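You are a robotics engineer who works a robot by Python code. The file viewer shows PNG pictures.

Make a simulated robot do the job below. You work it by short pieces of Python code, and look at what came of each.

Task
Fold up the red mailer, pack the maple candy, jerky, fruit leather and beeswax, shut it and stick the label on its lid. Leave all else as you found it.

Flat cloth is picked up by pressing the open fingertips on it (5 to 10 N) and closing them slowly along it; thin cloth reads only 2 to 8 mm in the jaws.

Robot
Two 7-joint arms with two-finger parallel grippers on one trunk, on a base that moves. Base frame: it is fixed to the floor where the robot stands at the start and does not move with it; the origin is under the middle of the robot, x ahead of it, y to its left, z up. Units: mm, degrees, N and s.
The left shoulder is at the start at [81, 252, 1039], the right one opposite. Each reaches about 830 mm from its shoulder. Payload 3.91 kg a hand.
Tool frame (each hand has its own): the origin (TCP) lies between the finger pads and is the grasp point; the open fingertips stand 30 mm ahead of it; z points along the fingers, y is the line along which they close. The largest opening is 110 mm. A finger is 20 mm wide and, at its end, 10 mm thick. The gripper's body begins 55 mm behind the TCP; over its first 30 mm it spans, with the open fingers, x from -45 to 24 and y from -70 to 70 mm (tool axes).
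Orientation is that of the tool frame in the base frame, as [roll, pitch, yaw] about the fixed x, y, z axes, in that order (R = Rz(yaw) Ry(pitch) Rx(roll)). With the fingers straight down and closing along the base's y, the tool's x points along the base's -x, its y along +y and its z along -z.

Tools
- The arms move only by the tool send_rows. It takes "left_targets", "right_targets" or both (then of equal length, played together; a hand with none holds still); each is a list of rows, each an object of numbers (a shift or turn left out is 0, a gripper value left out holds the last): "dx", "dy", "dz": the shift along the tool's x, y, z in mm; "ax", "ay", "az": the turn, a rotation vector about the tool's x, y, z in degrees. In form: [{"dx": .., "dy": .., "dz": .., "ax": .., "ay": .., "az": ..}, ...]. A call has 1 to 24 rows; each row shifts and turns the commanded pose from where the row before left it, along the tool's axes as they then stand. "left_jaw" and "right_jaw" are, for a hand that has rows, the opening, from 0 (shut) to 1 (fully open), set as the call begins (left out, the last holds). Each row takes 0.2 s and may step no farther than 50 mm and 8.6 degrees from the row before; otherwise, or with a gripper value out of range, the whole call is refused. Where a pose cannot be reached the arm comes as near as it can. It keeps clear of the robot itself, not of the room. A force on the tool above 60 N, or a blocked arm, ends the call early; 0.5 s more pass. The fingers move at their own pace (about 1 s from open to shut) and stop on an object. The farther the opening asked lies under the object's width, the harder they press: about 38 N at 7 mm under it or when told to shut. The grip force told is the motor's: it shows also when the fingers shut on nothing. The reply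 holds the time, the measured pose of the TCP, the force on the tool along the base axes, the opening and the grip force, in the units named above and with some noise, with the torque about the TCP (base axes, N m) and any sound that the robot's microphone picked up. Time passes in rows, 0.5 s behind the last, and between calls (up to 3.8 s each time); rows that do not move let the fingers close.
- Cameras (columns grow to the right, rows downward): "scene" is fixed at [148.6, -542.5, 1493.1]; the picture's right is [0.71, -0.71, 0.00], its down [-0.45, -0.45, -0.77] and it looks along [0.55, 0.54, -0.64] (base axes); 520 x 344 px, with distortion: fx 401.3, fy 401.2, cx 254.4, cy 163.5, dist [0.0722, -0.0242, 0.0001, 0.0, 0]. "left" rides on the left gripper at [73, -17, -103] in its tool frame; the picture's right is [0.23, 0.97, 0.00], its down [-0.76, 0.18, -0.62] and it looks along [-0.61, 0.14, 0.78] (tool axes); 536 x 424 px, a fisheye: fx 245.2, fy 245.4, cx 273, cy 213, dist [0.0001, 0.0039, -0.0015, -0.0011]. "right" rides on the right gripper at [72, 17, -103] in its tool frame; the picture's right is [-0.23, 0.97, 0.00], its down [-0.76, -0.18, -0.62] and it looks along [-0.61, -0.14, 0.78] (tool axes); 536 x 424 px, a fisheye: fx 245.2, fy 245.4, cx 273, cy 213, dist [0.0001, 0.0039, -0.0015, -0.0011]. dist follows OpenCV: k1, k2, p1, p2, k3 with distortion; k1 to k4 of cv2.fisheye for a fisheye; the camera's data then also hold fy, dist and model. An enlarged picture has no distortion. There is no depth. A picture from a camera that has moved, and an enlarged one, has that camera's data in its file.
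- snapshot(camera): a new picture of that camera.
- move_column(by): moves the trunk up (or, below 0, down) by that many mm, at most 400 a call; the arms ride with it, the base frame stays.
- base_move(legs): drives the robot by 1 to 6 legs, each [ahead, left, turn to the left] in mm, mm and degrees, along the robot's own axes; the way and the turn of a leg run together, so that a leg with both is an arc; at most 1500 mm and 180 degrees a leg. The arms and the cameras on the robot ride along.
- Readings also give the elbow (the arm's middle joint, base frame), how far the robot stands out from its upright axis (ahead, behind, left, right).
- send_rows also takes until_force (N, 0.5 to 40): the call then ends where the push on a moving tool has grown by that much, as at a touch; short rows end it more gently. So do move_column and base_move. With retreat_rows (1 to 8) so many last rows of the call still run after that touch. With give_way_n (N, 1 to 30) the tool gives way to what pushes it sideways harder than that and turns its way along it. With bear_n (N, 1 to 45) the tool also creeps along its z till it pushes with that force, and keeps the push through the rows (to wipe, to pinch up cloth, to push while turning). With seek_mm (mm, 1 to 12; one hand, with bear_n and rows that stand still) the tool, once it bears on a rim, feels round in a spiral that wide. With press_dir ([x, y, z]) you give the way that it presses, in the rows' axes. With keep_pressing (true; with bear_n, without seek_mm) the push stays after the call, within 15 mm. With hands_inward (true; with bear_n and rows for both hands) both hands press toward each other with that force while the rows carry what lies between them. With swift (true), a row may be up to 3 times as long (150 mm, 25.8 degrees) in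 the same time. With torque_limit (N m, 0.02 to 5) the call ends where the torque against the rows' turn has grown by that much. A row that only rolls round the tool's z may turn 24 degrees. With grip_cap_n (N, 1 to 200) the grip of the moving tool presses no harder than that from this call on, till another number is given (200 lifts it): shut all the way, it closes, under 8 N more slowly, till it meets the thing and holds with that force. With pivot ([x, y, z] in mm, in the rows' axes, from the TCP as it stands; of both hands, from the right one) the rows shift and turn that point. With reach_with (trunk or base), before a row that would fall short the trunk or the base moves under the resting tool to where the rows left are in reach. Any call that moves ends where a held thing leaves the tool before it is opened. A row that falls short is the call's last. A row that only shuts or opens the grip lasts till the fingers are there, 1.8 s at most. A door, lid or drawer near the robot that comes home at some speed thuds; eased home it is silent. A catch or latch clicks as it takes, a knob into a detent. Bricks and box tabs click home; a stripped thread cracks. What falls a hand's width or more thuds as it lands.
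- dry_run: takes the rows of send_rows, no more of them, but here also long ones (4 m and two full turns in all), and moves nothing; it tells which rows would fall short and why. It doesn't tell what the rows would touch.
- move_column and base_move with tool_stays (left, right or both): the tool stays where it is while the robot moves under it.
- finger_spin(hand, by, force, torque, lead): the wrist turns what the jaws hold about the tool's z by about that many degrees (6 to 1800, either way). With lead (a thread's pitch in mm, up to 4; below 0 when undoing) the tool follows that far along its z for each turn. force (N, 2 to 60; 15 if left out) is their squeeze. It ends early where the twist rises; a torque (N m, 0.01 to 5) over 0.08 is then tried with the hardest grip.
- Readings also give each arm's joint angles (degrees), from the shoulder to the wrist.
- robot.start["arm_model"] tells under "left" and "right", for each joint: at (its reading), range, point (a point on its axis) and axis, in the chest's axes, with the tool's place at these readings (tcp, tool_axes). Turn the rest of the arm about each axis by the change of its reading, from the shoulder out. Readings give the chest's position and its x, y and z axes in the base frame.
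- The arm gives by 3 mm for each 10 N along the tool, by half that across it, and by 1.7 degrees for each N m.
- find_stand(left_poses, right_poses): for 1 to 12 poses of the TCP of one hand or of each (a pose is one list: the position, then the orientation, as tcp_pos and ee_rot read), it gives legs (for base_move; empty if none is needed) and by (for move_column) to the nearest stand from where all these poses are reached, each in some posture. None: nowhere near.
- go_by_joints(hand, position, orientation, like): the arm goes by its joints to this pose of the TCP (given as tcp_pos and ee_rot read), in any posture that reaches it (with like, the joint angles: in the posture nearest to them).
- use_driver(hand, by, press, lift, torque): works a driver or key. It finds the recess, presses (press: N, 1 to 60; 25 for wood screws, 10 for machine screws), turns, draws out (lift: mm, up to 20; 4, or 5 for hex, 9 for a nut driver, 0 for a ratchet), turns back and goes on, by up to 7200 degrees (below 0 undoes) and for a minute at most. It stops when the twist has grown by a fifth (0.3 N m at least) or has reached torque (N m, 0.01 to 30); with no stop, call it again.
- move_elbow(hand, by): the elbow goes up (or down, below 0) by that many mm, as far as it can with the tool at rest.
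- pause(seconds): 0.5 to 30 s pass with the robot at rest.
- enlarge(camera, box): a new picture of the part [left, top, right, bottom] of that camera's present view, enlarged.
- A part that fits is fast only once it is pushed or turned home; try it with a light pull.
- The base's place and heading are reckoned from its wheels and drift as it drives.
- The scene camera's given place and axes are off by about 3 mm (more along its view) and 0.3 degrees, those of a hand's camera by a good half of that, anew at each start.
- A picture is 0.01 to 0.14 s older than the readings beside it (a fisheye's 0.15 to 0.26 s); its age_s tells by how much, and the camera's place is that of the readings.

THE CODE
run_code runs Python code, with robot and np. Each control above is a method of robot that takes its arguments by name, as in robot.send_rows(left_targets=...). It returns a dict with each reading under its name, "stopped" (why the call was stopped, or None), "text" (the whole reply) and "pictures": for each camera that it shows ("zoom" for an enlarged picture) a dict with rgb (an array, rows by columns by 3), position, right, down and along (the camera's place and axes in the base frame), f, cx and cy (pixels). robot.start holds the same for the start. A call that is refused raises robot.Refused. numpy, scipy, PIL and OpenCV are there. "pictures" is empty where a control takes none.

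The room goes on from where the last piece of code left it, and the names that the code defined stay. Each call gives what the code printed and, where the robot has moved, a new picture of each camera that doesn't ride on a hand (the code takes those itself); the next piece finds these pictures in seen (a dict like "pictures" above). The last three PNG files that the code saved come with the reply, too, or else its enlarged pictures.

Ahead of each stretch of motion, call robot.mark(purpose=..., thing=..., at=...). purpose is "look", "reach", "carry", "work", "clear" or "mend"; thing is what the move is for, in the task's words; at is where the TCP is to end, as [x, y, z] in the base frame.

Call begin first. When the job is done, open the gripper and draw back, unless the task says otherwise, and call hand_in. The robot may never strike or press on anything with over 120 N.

Request:
begin()

```text
The code runs in /workdir/runs/start0.
time: 0.0
left_tcp_pos: [493.0, 76.8, 944.1]
left_ee_rot: [180.0, 0.0, -179.9]
left_contact_force: [-0.1, 0.5, 0.5]
left_ft_torque: [0.02, 0.05, 0.04]
left_grip_width: 109.9
left_grasp_force: 0.0
left_joint angles: [115.6, 20.2, -62.9, 99.8, 86.2, -115.2, 77.1]
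left_elbow: [399.7, 341.7, 1008.7]
right_tcp_pos: [325.3, -285.5, 948.9]
right_ee_rot: [179.9, 0.0, -179.9]
right_contact_force: [-0.3, 0.4, 0.4]
right_ft_torque: [-0.03, -0.01, -0.01]
right_grip_width: 110.1
right_grasp_force: 0.0
right_joint angles: [100.9, 65.2, -39.8, 142.2, 108.2, -115.2, 76.9]
right_elbow: [235.0, -545.1, 999.0]
trunk travel left (down, up): [-300.0, 214.0]
robot x, y, heading: [2.2, 2.3, -0.1]
stands out: [538.0, 316.0, 413.0, 619.0]
chest position: [64.7, -0.2, 1049.5]
chest axes: [[0.8328, 0.0, -0.5536], [0.0, 1.0, 0.0], [0.5536, 0.0, 0.8328]]
at 0 s; pictures: scene
```

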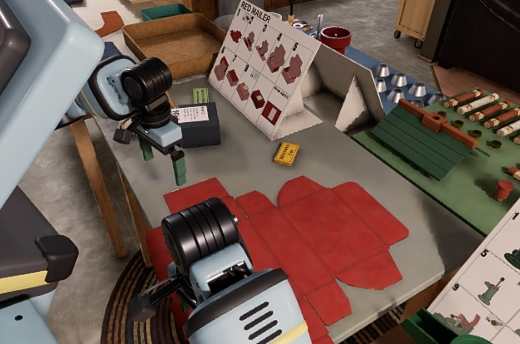

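```python
from PIL import Image
print(robot.start.keys())
print(robot.start['arm_model'])
def save(p,name,scale=1):
    im=Image.fromarray(p['rgb'])
    if scale!=1: im=im.resize((int(im.width*scale),int(im.height*scale)),Image.LANCZOS)
    im.save(name)
r=robot.enlarge(camera='scene',box=[200,0,330,145]); p=r['pictures']['zoom']; print(r['text']); save(p,'card.png')
print({k:v for k,v in p.items() if k!='rgb'},p['rgb'].shape)
L=robot.snapshot(camera='left')['pictures']['left']; R=robot.snapshot(camera='right')['pictures']['right']
save(L,'L.png',2); save(R,'R.png',2)
print({k:v for k,v in L.items() if k!='rgb'})
```

```text
dict_keys(['stopped', 'text', 'time', 'left_tcp_pos', 'left_ee_rot', 'left_contact_force', 'left_ft_torque', 'left_grip_width', 'left_grasp_force', 'left_joint angles', 'left_elbow', 'right_tcp_pos', 'right_ee_rot', 'right_contact_force', 'right_ft_torque', 'right_grip_width', 'right_grasp_force', 'right_joint angles', 'right_elbow', 'trunk travel left (down, up)', 'robot x, y, heading', 'stands out', 'chest position', 'chest axes', 'pictures', 'arm_model'])
{'left': {'at': [115.56, 20.15, -62.87, 99.84, 86.21, -115.17, 77.08], 'range': [[-66.0, 170.0], [-23.0, 147.0], [-147.0, 147.0], [2.0, 144.0], [-164.0, 164.0], [-115.0, 115.0], [-172.0, 172.0]], 'point': [[20.0, 182.0, 0.0], [20.0, 252.0, 0.0], [104.6, 286.4, 40.4], [304.3, 341.6, 151.1], [323.2, 260.8, 211.7], [309.4, 76.5, 309.2], [339.9, 76.5, 263.4]], 'axis': [[0.0, -1.0, 0.0], [-0.4314, 0.0, 0.9021], [-0.8469, -0.3445, -0.405], [0.5257, -0.4281, -0.7351], [0.066, 0.882, -0.4665], [-0.8115, -0.2246, -0.5395], [-0.5536, -0.0003, 0.8328]], 'slides': [False, False, False, False, False, False, False], 'tcp': [414.6, 76.6, 150.9], 'tool_axes': [[-0.8328, -0.0011, -0.5536], [-0.0011, 1.0, -0.0004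], [0.5536, 0.0003, -0.8328]]}, 'right': {'at': [100.89, 65.16, -39.79, 142.16, 108.21, -115.16, 76.92], 'range': [[-66.0, 170.0], [-23.0, 147.0], [-147.0, 147.0], [2.0, 144.0], [-164.0, 164.0], [-115.0, 115.0], [-172.0, 172.0]], 'point': [[20.0, -182.0, 0.0], [20.0, -252.0, 0.0], [61.2, -342.6, 7.9], [170.0, -546.0, 52.3], [181.3, -469.6, 120.2], [167.7, -285.5, 217.9], [198.2, -285.5, 172.1]], 'axis': [[0.0, -1.0, 0.0], [0.1889, 0.0, -0.982], [0.4125, -0.9075, 0.0793], [-0.8057, -0.3227, 0.4967], [-0.0649, 0.8816, 0.4676], [0.811, -0.2264, 0.5394], [0.5538, 0.0, -0.8326]], 'slides': [False, False, False, False, False, False, False], 'tcp': [273.0, -285.5, 59.7], 'tool_axes': [[-0.8326, 0.0001, -0.5538], [0.0001, 1.0, 0.0001], [0.5538, 0.0, -0.8326]]}}
2.42 times; it has an f, cx and cy of its own
{'position': array([ 148.6, -542.5, 1493.1]), 'right': array([ 0.7055, -0.7087,  0.    ]), 'down': array([-0.4501, -0.4481, -0.7724]), 'along': array([ 0.5474,  0.5449, -0.6352]), 'f': 971.1, 'cx': 234.4, 'cy': 391.3, 'age_s': 0.016} (347, 520, 3)
{'position': array([ 421.1,   59.2, 1048.4]), 'right': array([-2.288e-01,  9.735e-01,  2.000e-04]), 'down': array([0.7618, 0.1789, 0.6225]), 'along': array([ 0.606 ,  0.1427, -0.7825]), 'f': 245.2, 'cx': 273.0, 'cy': 213.0, 'fy': 245.4, 'dist': array([ 0.0001,  0.0039, -0.0015, -0.0011]), 'model': 'fisheye', 'age_s': 0.24}
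at 0 s; pictures: card.png, L.png, R.png
```

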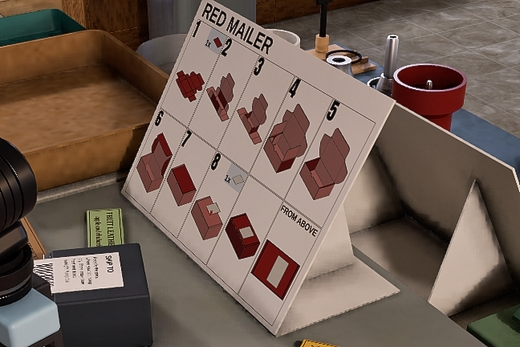

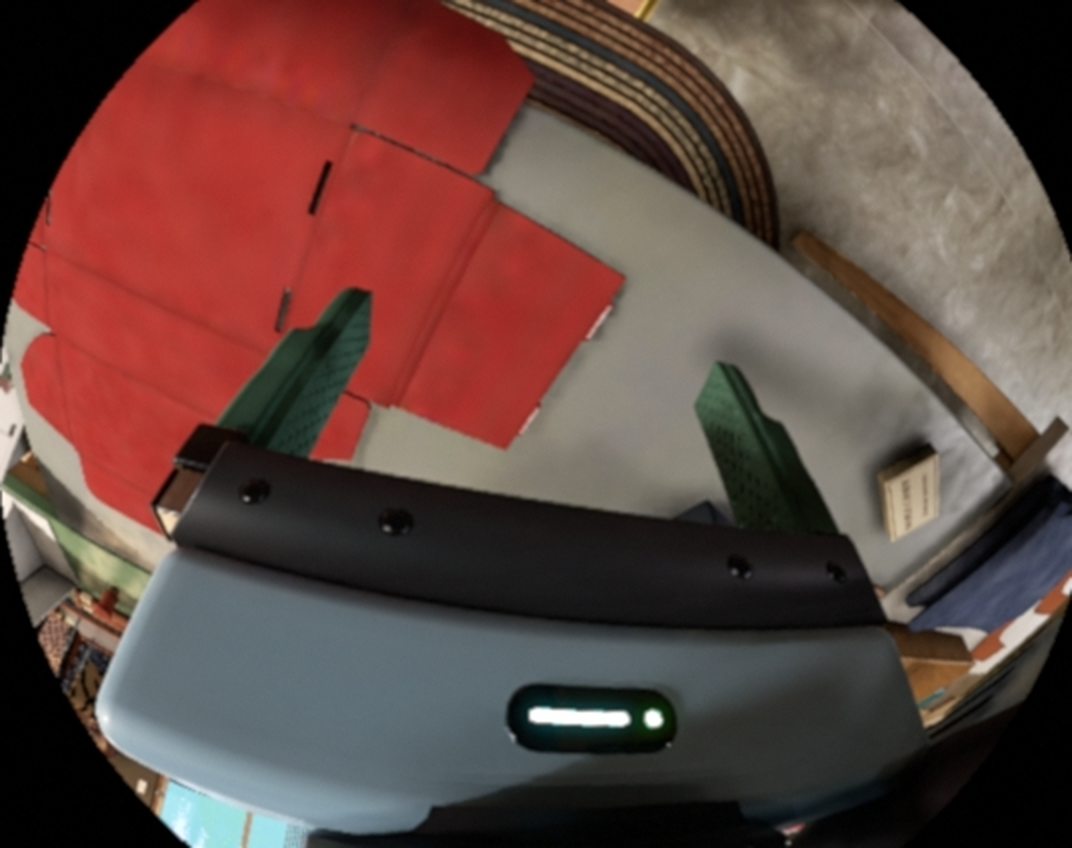

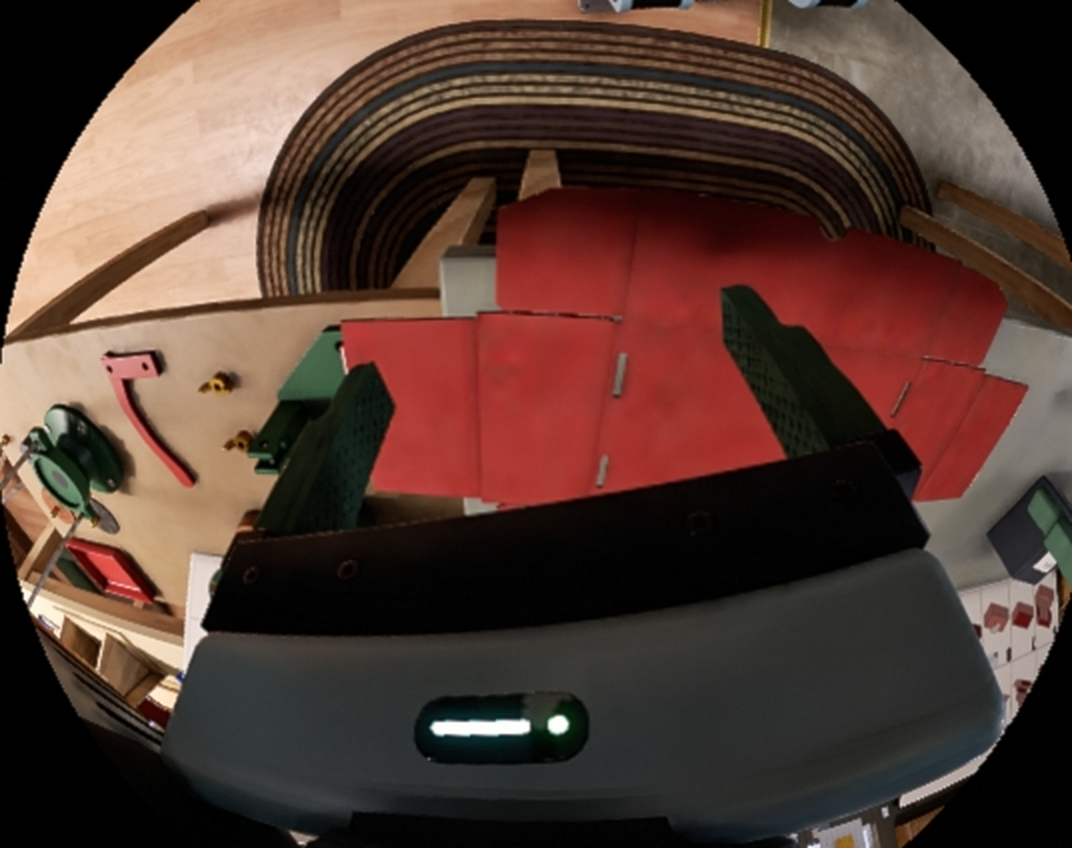

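```python
S=robot.start['pictures']['scene']
print({k:v for k,v in S.items() if k!='rgb'})
def zoom(cam,box,name,scale=2):
    p=robot.enlarge(camera=cam,box=box)['pictures']['zoom']; save(p,name,scale); return p
z1=zoom('scene',[222,10,300,75],'z1.png')
z2=zoom('scene',[250,35,325,100],'z2.png')
z3=zoom('scene',[208,50,298,135],'z3.png')
```

```text
{'position': array([ 148.6, -542.5, 1493.1]), 'right': array([ 0.7055, -0.7087,  0.    ]), 'down': array([-0.4501, -0.4481, -0.7724]), 'along': array([ 0.5474,  0.5449, -0.6352]), 'f': 401.3, 'cx': 254.4, 'cy': 163.5, 'fy': 401.2, 'dist': array([ 0.0722, -0.0242,  0.0001,  0.    ,  0.    ]), 'model': 'radial', 'age_s': 0.016}
at 0 s; pictures: z1.png, z2.png, z3.png
```

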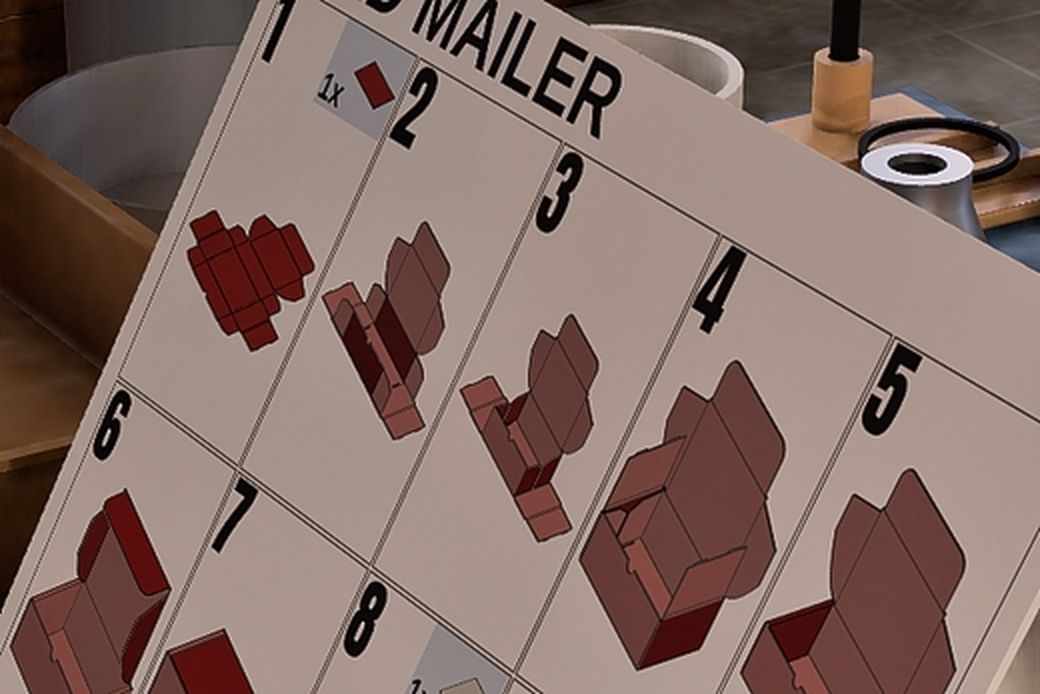

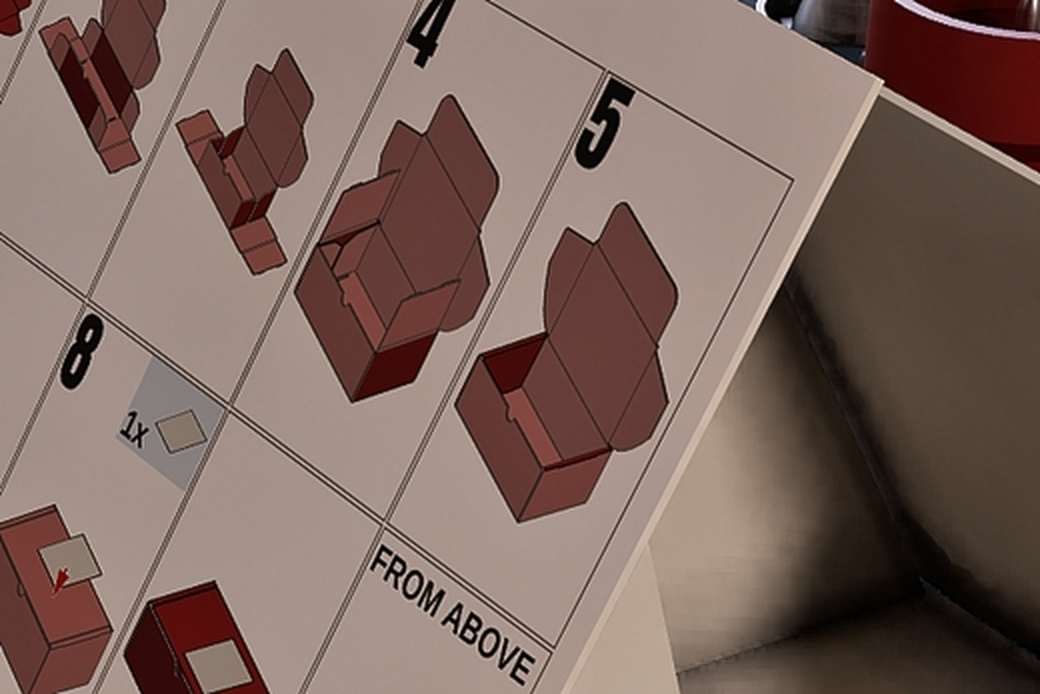

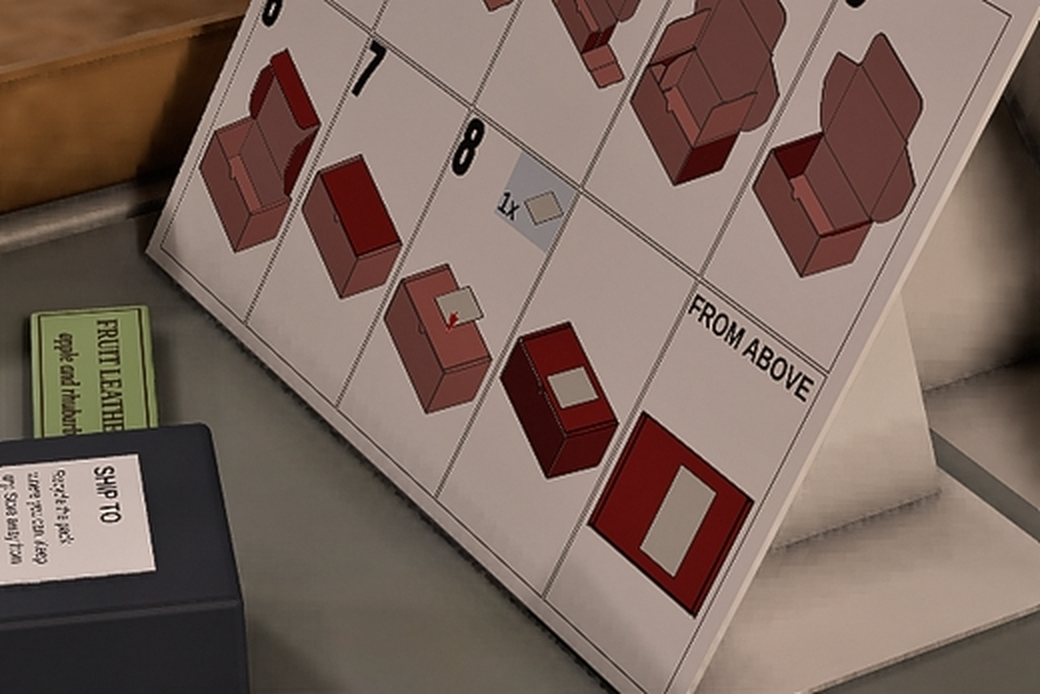

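```python
import cv2
# mosaic of card at high zoom: map to pinhole coordinates of scene
def ray(p,u,v):
    u=np.asarray(u,float); v=np.asarray(v,float)
    if p.get('model')=='fisheye':
        K=np.array([[p['f'],0,p['cx']],[0,p['fy'],p['cy']],[0,0,1]])
        xd=(u-p['cx'])/p['f']; yd=(v-p['cy'])/p['fy']; rd=np.hypot(xd,yd); th=rd.copy(); k=p['dist']
        for i in range(20):
            f=th*(1+k[0]*th**2+k[1]*th**4+k[2]*th**6+k[3]*th**8)-rd
            df=1+3*k[0]*th**2+5*k[1]*th**4+7*k[2]*th**6+9*k[3]*th**8
            th=th-f/df
        s=np.sin(th)/np.maximum(rd,1e-9)
        d=np.stack([xd*s,yd*s,np.cos(th)],-1)
    elif p.get('model')=='radial':
        xd=(u-p['cx'])/p['f']; yd=(v-p['cy'])/p['fy']; x=xd.copy(); y=yd.copy(); k=p['dist']
        for i in range(20):
            r2=x*x+y*y; c=1+k[0]*r2+k[1]*r2**2+k[4]*r2**3
            dx=2*k[2]*x*y+k[3]*(r2+2*x*x); dy=k[2]*(r2+2*y*y)+2*k[3]*x*y
            x=(xd-dx)/c; y=(yd-dy)/c
        d=np.stack([x,y,np.ones_like(x)],-1)
    else:
        d=np.stack([(u-p['cx'])/p['f'],(v-p['cy'])/p['f'],np.ones_like(u)],-1)
    M=np.stack([p['right'],p['down'],p['along']])
    d=d@M
    return d/np.linalg.norm(d,axis=-1,keepdims=True)
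def proj(p,X):
    X=np.asarray(X,float); M=np.stack([p['right'],p['down'],p['along']])
    c=(X-p['position'])@M.T
    if p.get('model')=='fisheye':
        r=np.hypot(c[...,0],c[...,1]); th=np.arctan2(r,c[...,2]); k=p['dist']
        td=th*(1+k[0]*th**2+k[1]*th**4+k[2]*th**6+k[3]*th**8); s=td/np.maximum(r,1e-9)
        return np.stack([p['cx']+p['f']*c[...,0]*s,p['cy']+p['fy']*c[...,1]*s],-1)
    x=c[...,0]/c[...,2]; y=c[...,1]/c[...,2]
    if p.get('model')=='radial':
        k=p['dist']; r2=x*x+y*y; cc=1+k[0]*r2+k[1]*r2**2+k[4]*r2**3
        x,y=x*cc+2*k[2]*x*y+k[3]*(r2+2*x*x), y*cc+k[2]*(r2+2*y*y)+2*k[3]*x*y
        return np.stack([p['cx']+p['f']*x,p['cy']+p['fy']*y],-1)
    return np.stack([p['cx']+p['f']*x,p['cy']+p['f']*y],-1)
def onz(p,u,v,z):
    d=ray(p,u,v); t=(z-p['position'][2])/d[...,2]
    return p['position']+d*np.asarray(t)[...,None]
def tri(*obs):
    A=np.zeros((3,3)); b=np.zeros(3)
    for p,u,v in obs:
        d=ray(p,u,v); P=np.eye(3)-np.outer(d,d); A+=P; b+=P@p['position']
    X=np.linalg.solve(A,b)
    res=[np.linalg.norm(np.cross(X-p['position'],ray(p,u,v))) for p,u,v in obs]
    return X.round(1),np.round(res,1)
def warp(ps,X):
    out=np.zeros(X.shape[:2]+(3,),np.uint8)
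    for p in ps:
        uv=proj(p,X).astype(np.float32); h,w=p['rgb'].shape[:2]
        im=cv2.remap(p['rgb'],uv[...,0],uv[...,1],cv2.INTER_CUBIC)
        m=(uv[...,0]>1)&(uv[...,0]<w-2)&(uv[...,1]>1)&(uv[...,1]<h-2)&(((X-p['position'])@p['along'])>0)
        out[m]=im[m]
    return out
def tiles(cam,l,t,r,b,w=86,h=57):
    ps=[]
    for y in np.arange(t,b,h-4):
        for x in np.arange(l,r,w-4):
            W,H=(520,344) if cam=='scene' else (536,424)
            x0=min(x,W-w); y0=min(y,H-h)
            ps.append(robot.enlarge(camera=cam,box=[int(x0),int(y0),int(x0+w),int(y0+h)])['pictures']['zoom'])
    return ps
cardt=tiles('scene',200,0,330,145)
# card corners in the scene
cs=np.array([[243,-3],[321,42],[272,139],[208,79]],float)
G=np.array([[0,0],[1500,0],[1500,1000],[0,1000]],np.float32)
d=ray(S,cs[:,0],cs[:,1]); M=np.stack([S['right'],S['down'],S['along']]); c=d@M.T; n=(c[:,:2]/c[:,2:]).astype(np.float32)
H=cv2.getPerspectiveTransform(G,n)
gx,gy=np.meshgrid(np.arange(1500),np.arange(1000)); q=np.stack([gx,gy,np.ones_like(gx)],-1)@H.T; q=q/q[...,2:]
X=S['position']+1000*q@M
Image.fromarray(warp(cardt,X)).save('card.png')
z=zoom('scene',[90,40,260,200],'z1.png')
z=zoom('scene',[130,130,450,344],'z2.png')
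```

```text
at 0 s; pictures: card.png, z1.png, z2.png
```

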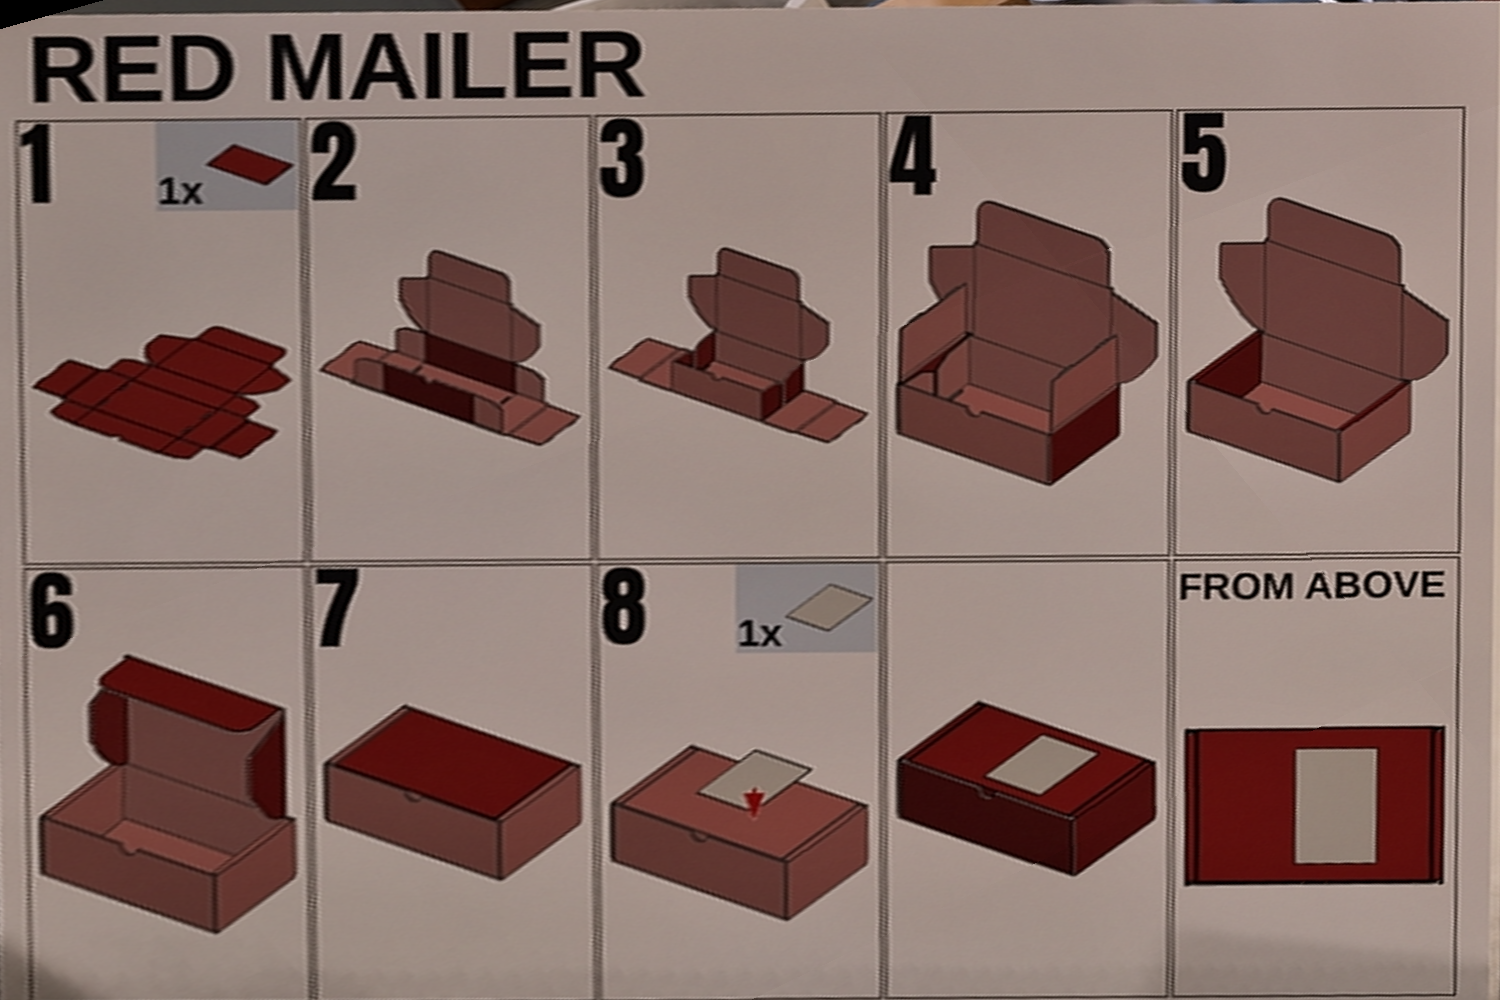

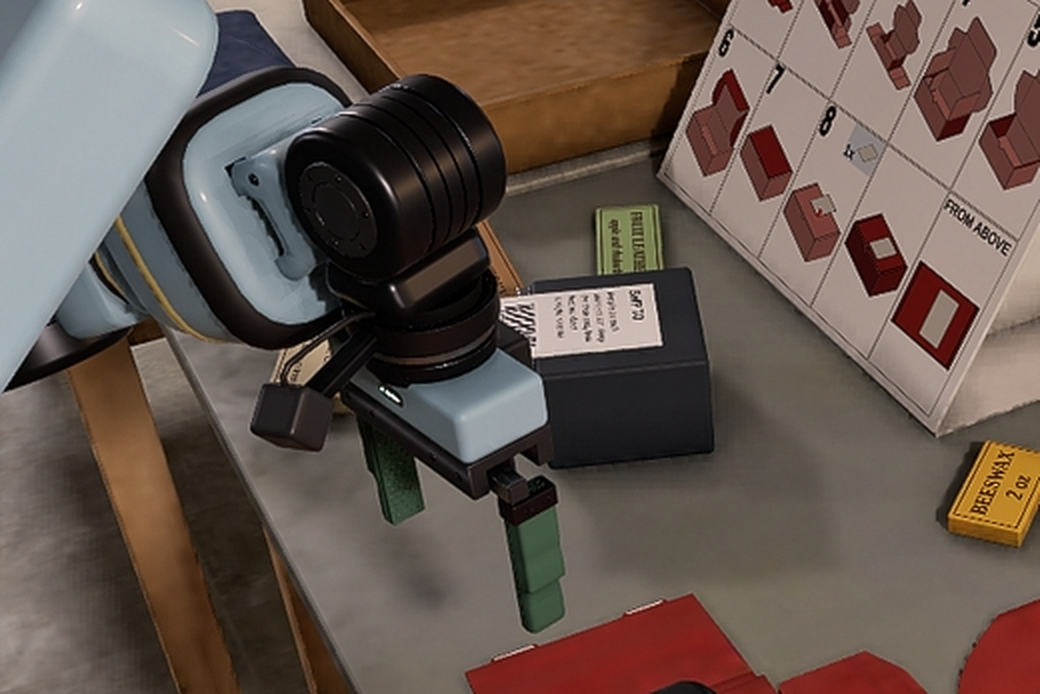

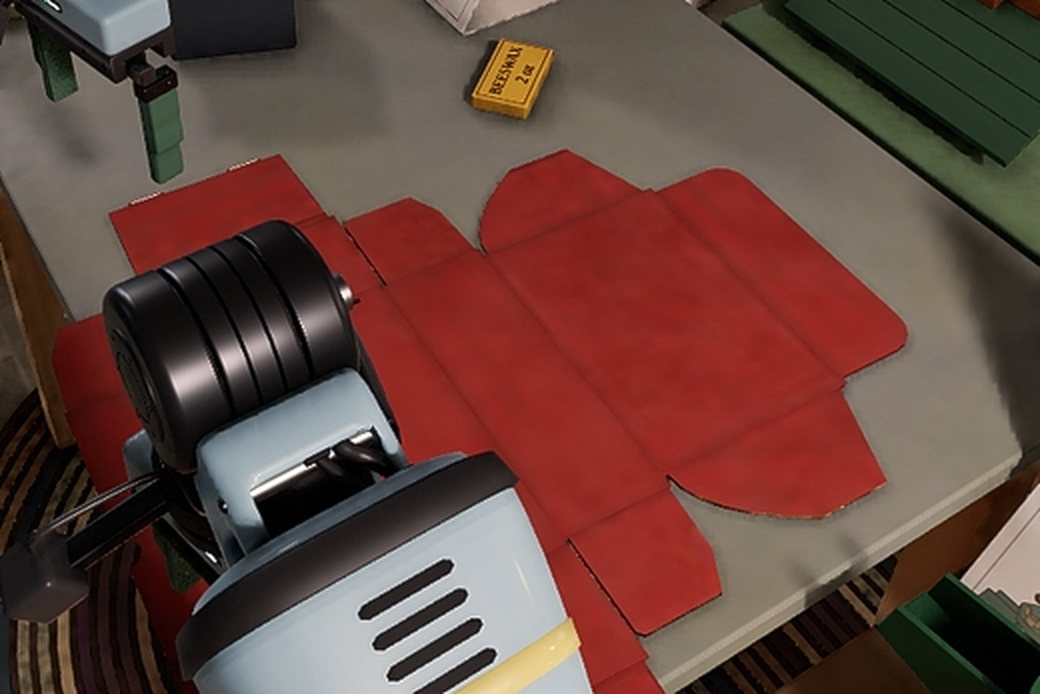

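```python
# zoom z is the [130,130,450,344] view at scale 2
for a,b,c in [((109/2,213/2),(625/2,277/2),(1027/2,386/2)),((279/2,154/2),(506/2,449/2),(962/2,497/2))]:
    print(tri((z,*a),(L,*b),(R,*c)), tri((z,*a),(L,*b)), tri((L,*b),(R,*c)))
print(tri((L,353/2,126/2),(R,924/2,358/2)))
print(tri((L,328/2,162/2),(R,908/2,383/2)))
Lt=tiles('left',0,0,536,300,w=134,h=106); Rt=tiles('right',100,60,536,300,w=134,h=106)
St=tiles('scene',120,60,460,344,w=130,h=86)
print(len(Lt),len(Rt),len(St), Lt[0]['rgb'].shape)
```

```text
(array([501.7, 123.7, 799.1]), array([2.6, 2.7, 1.1])) (array([500.6, 122.2, 802.7]), array([2.4, 2.4])) (array([503.3, 123.6, 797.8]), array([1.5, 1.5]))
(array([633.4,  82.7, 803. ]), array([0.9, 2.2, 1.4])) (array([633.2,  82. , 804.2]), array([1.5, 1.5])) (array([634.1,  83. , 802.9]), array([1.8, 1.8]))
(array([448.9, -31.6, 799.1]), array([1.8, 1.8]))
(array([469. , -43.1, 799.8]), array([1.9, 1.9]))
15 12 12 (536, 536, 3)
at 0 s; pictures: 052_zoom.png, 053_zoom.png, 054_zoom.png
```

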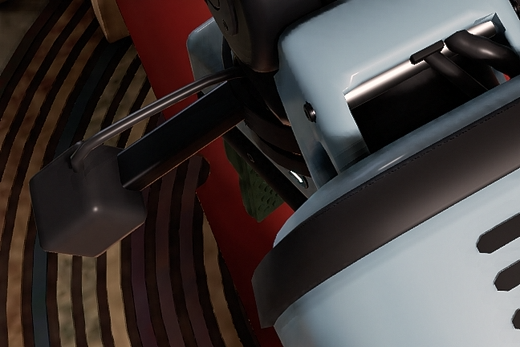

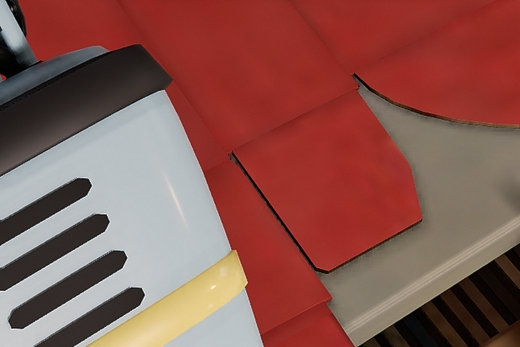

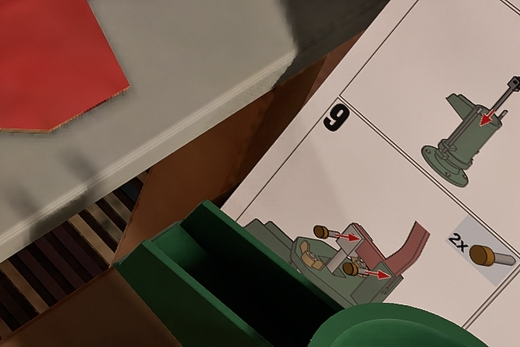

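```python
from PIL import ImageDraw
def ortho(ps,z,x0,x1,y0,y1,s=1.5,name='o.png',grid=50,gain=1.0):
    # picture: up = +x, left = +y
    xs=np.arange(x1,x0,-1/s); ys=np.arange(y1,y0,-1/s)
    Y,Xx=np.meshgrid(ys,xs); X=np.stack([Xx,Y,np.full_like(Y,z)],-1)
    a=warp(ps,X); a=np.clip(a*gain,0,255).astype(np.uint8)
    im=Image.fromarray(a); d=ImageDraw.Draw(im,'RGBA')
    if grid:
        for x in np.arange(np.ceil(x0/grid)*grid,x1,grid):
            v=(x1-x)*s; d.line([(0,v),(im.width,v)],fill=(0,255,255,70)); d.text((2,v-11),'%d'%x,fill=(255,255,0))
        for y in np.arange(np.ceil(y0/grid)*grid,y1,grid):
            u=(y1-y)*s; d.line([(u,0),(u,im.height)],fill=(0,255,255,70)); d.text((u+2,2),'%d'%y,fill=(255,255,0))
    im.save(name); return a
ortho([S]+St,801,300,1050,-550,300,1.5,'o1.png')
ortho([L]+Lt,801,300,800,-450,200,2,'o2.png')
ortho([R]+Rt,801,250,750,-520,180,2,'o3.png');
```

```text
at 0 s; pictures: o1.png, o2.png, o3.png
```

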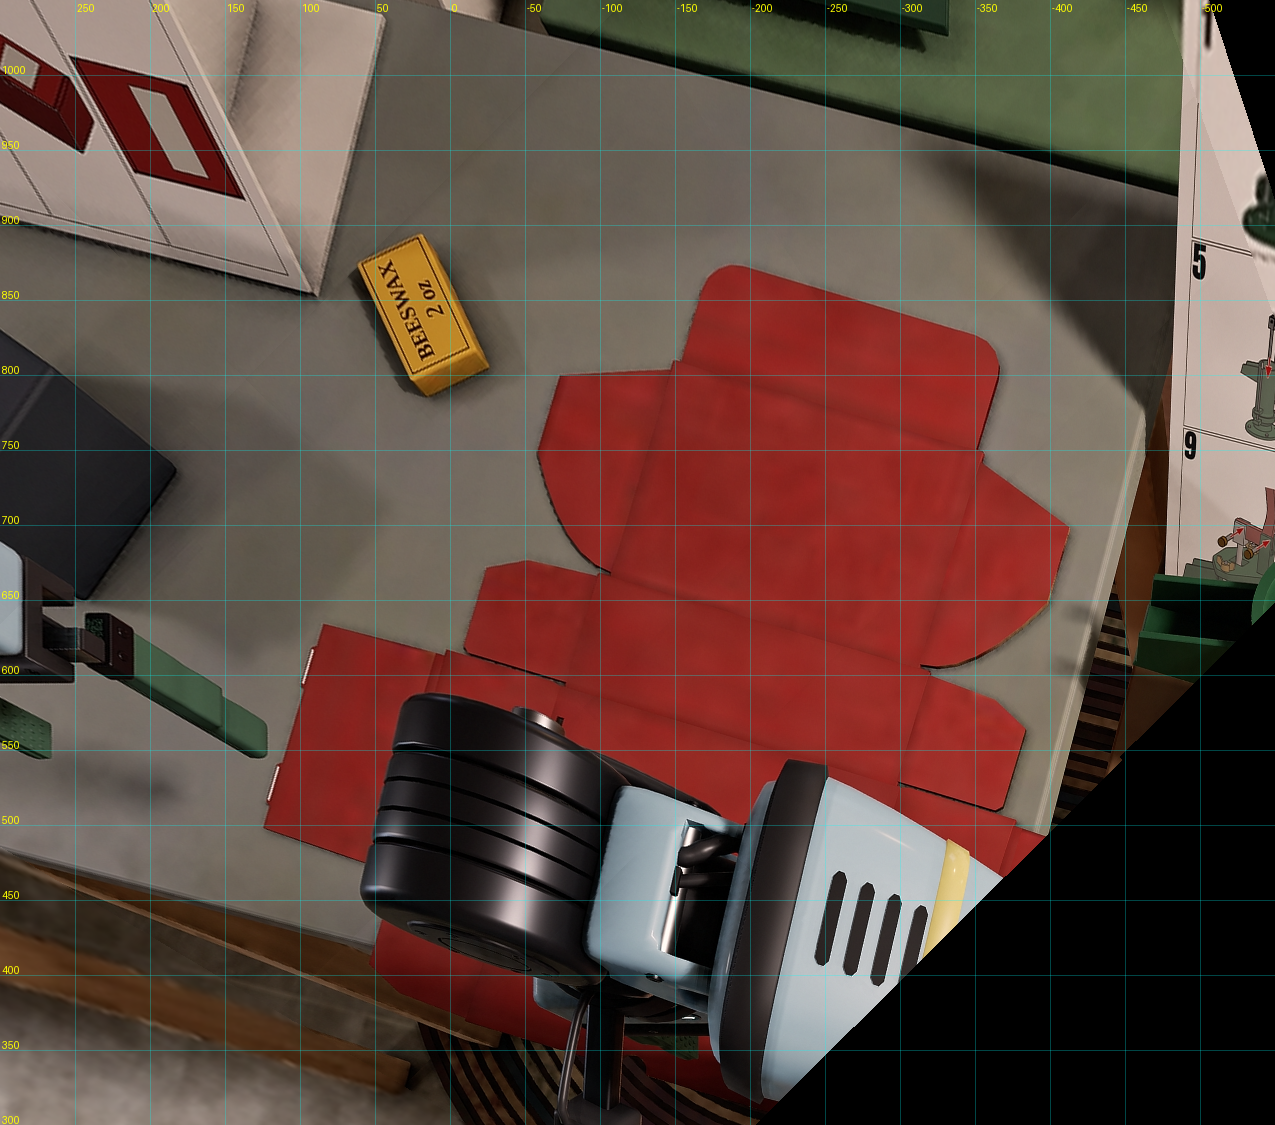

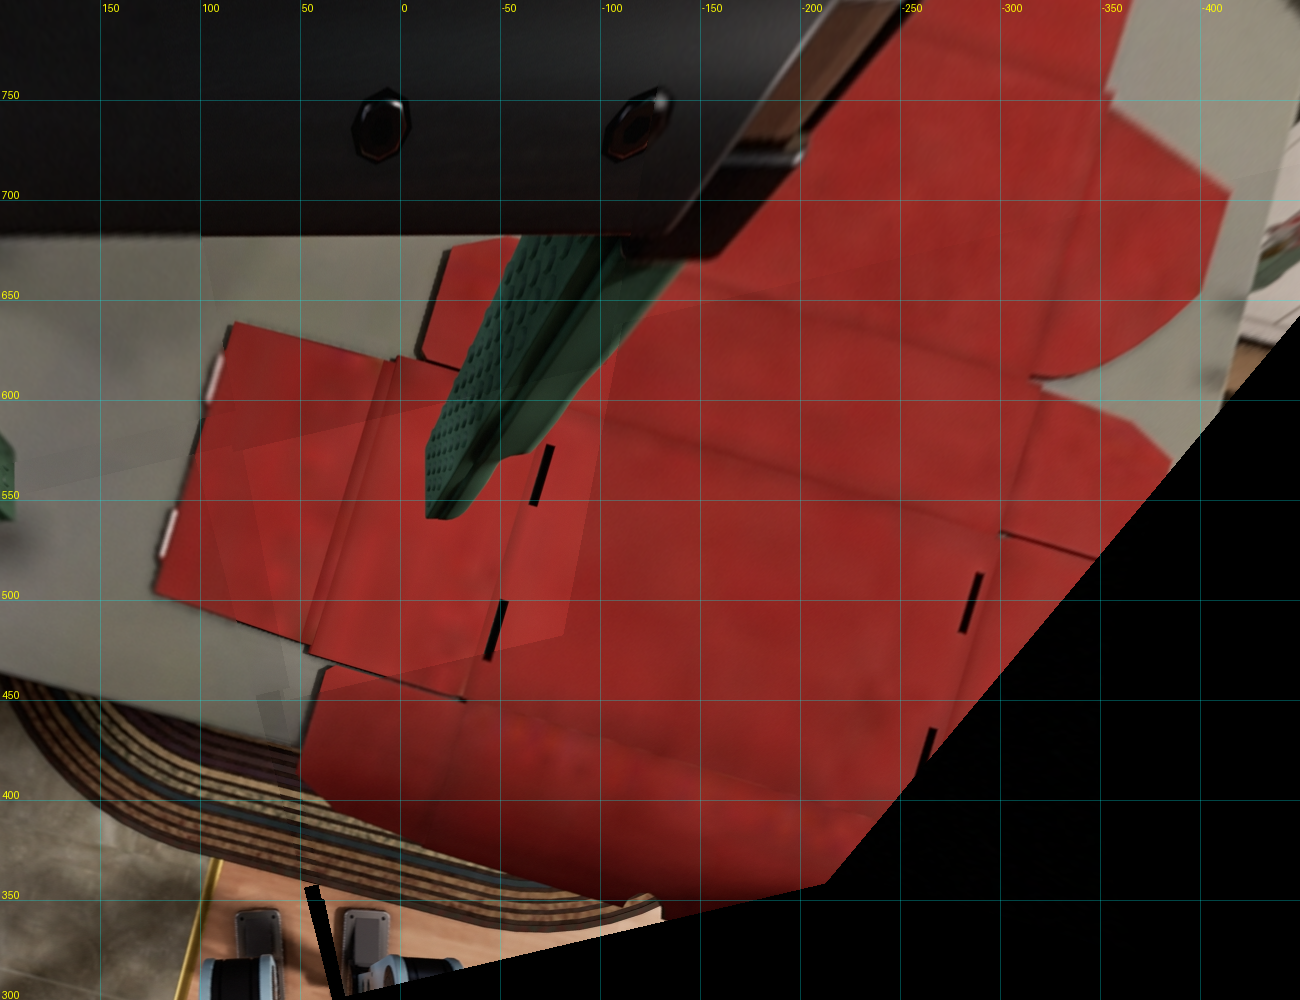

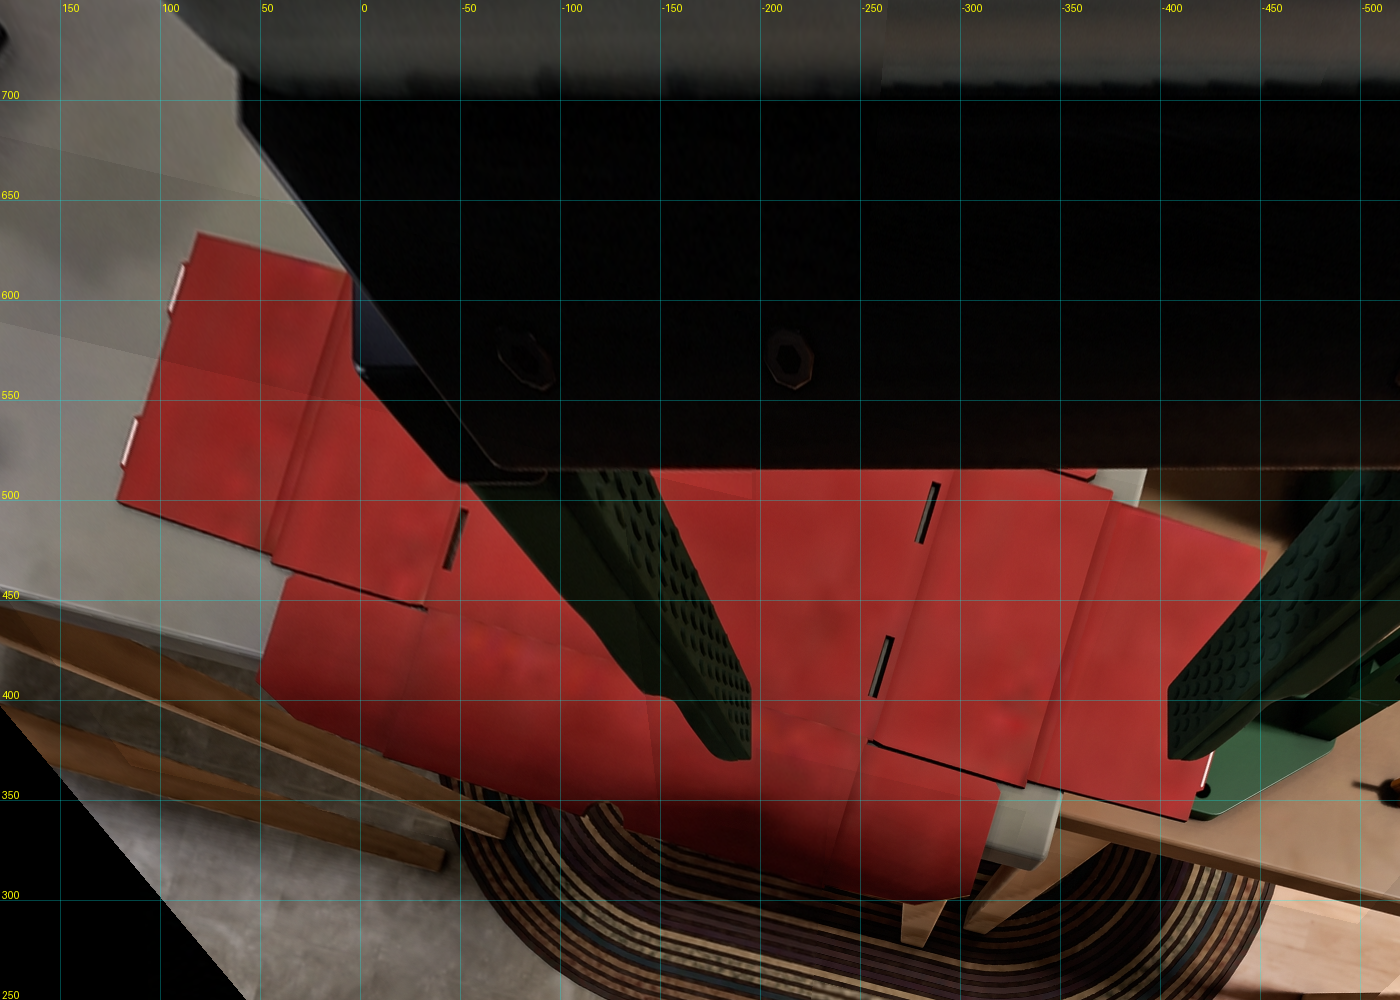

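```python
from scipy.spatial.transform import Rotation as Rot
class Fr:
    def __init__(s,x,y,a,z=0):
        s.o=np.array([x,y,z],float); s.a=a; s.R=Rot.from_euler('z',a,degrees=True).as_matrix()
    def w(s,p): return np.asarray(p,float)@s.R.T+s.o
    def l(s,p): return (np.asarray(p,float)-s.o)@s.R
def orthoF(ps,F,z,x0,x1,y0,y1,s=2,name='o.png',grid=20,gain=1.0):
    xs=np.arange(x1,x0,-1/s); ys=np.arange(y1,y0,-1/s)
    Y,Xx=np.meshgrid(ys,xs); X=F.w(np.stack([Xx,Y,np.full_like(Y,z)],-1))
    a=warp(ps,X); a=np.clip(a*float(gain),0,255).astype(np.uint8)
    im=Image.fromarray(a); d=ImageDraw.Draw(im,'RGBA')
    if grid:
        for x in np.arange(np.ceil(x0/grid)*grid,x1,grid):
            v=(x1-x)*s; d.line([(0,v),(im.width,v)],fill=(0,255,255,45)); d.text((2,v-11),'%d'%x,fill=(255,255,0))
        for y in np.arange(np.ceil(y0/grid)*grid,y1,grid):
            u=(y1-y)*s; d.line([(u,0),(u,im.height)],fill=(0,255,255,45)); d.text((u+2,2),'%d'%y,fill=(255,255,0))
    im.save(name); return a
B0=Fr(488,-165.5,-16.4,800)
orthoF([S]+St,B0,1,-180,420,-340,340,2,'o1.png')
orthoF([L]+Lt,B0,1,-180,320,-220,320,2.5,'o2.png')
orthoF([R]+Rt,B0,1,-180,120,-320,320,2.5,'o3.png');
```

```text
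at 0 s; pictures: o1.png, o2.png, o3.png
```

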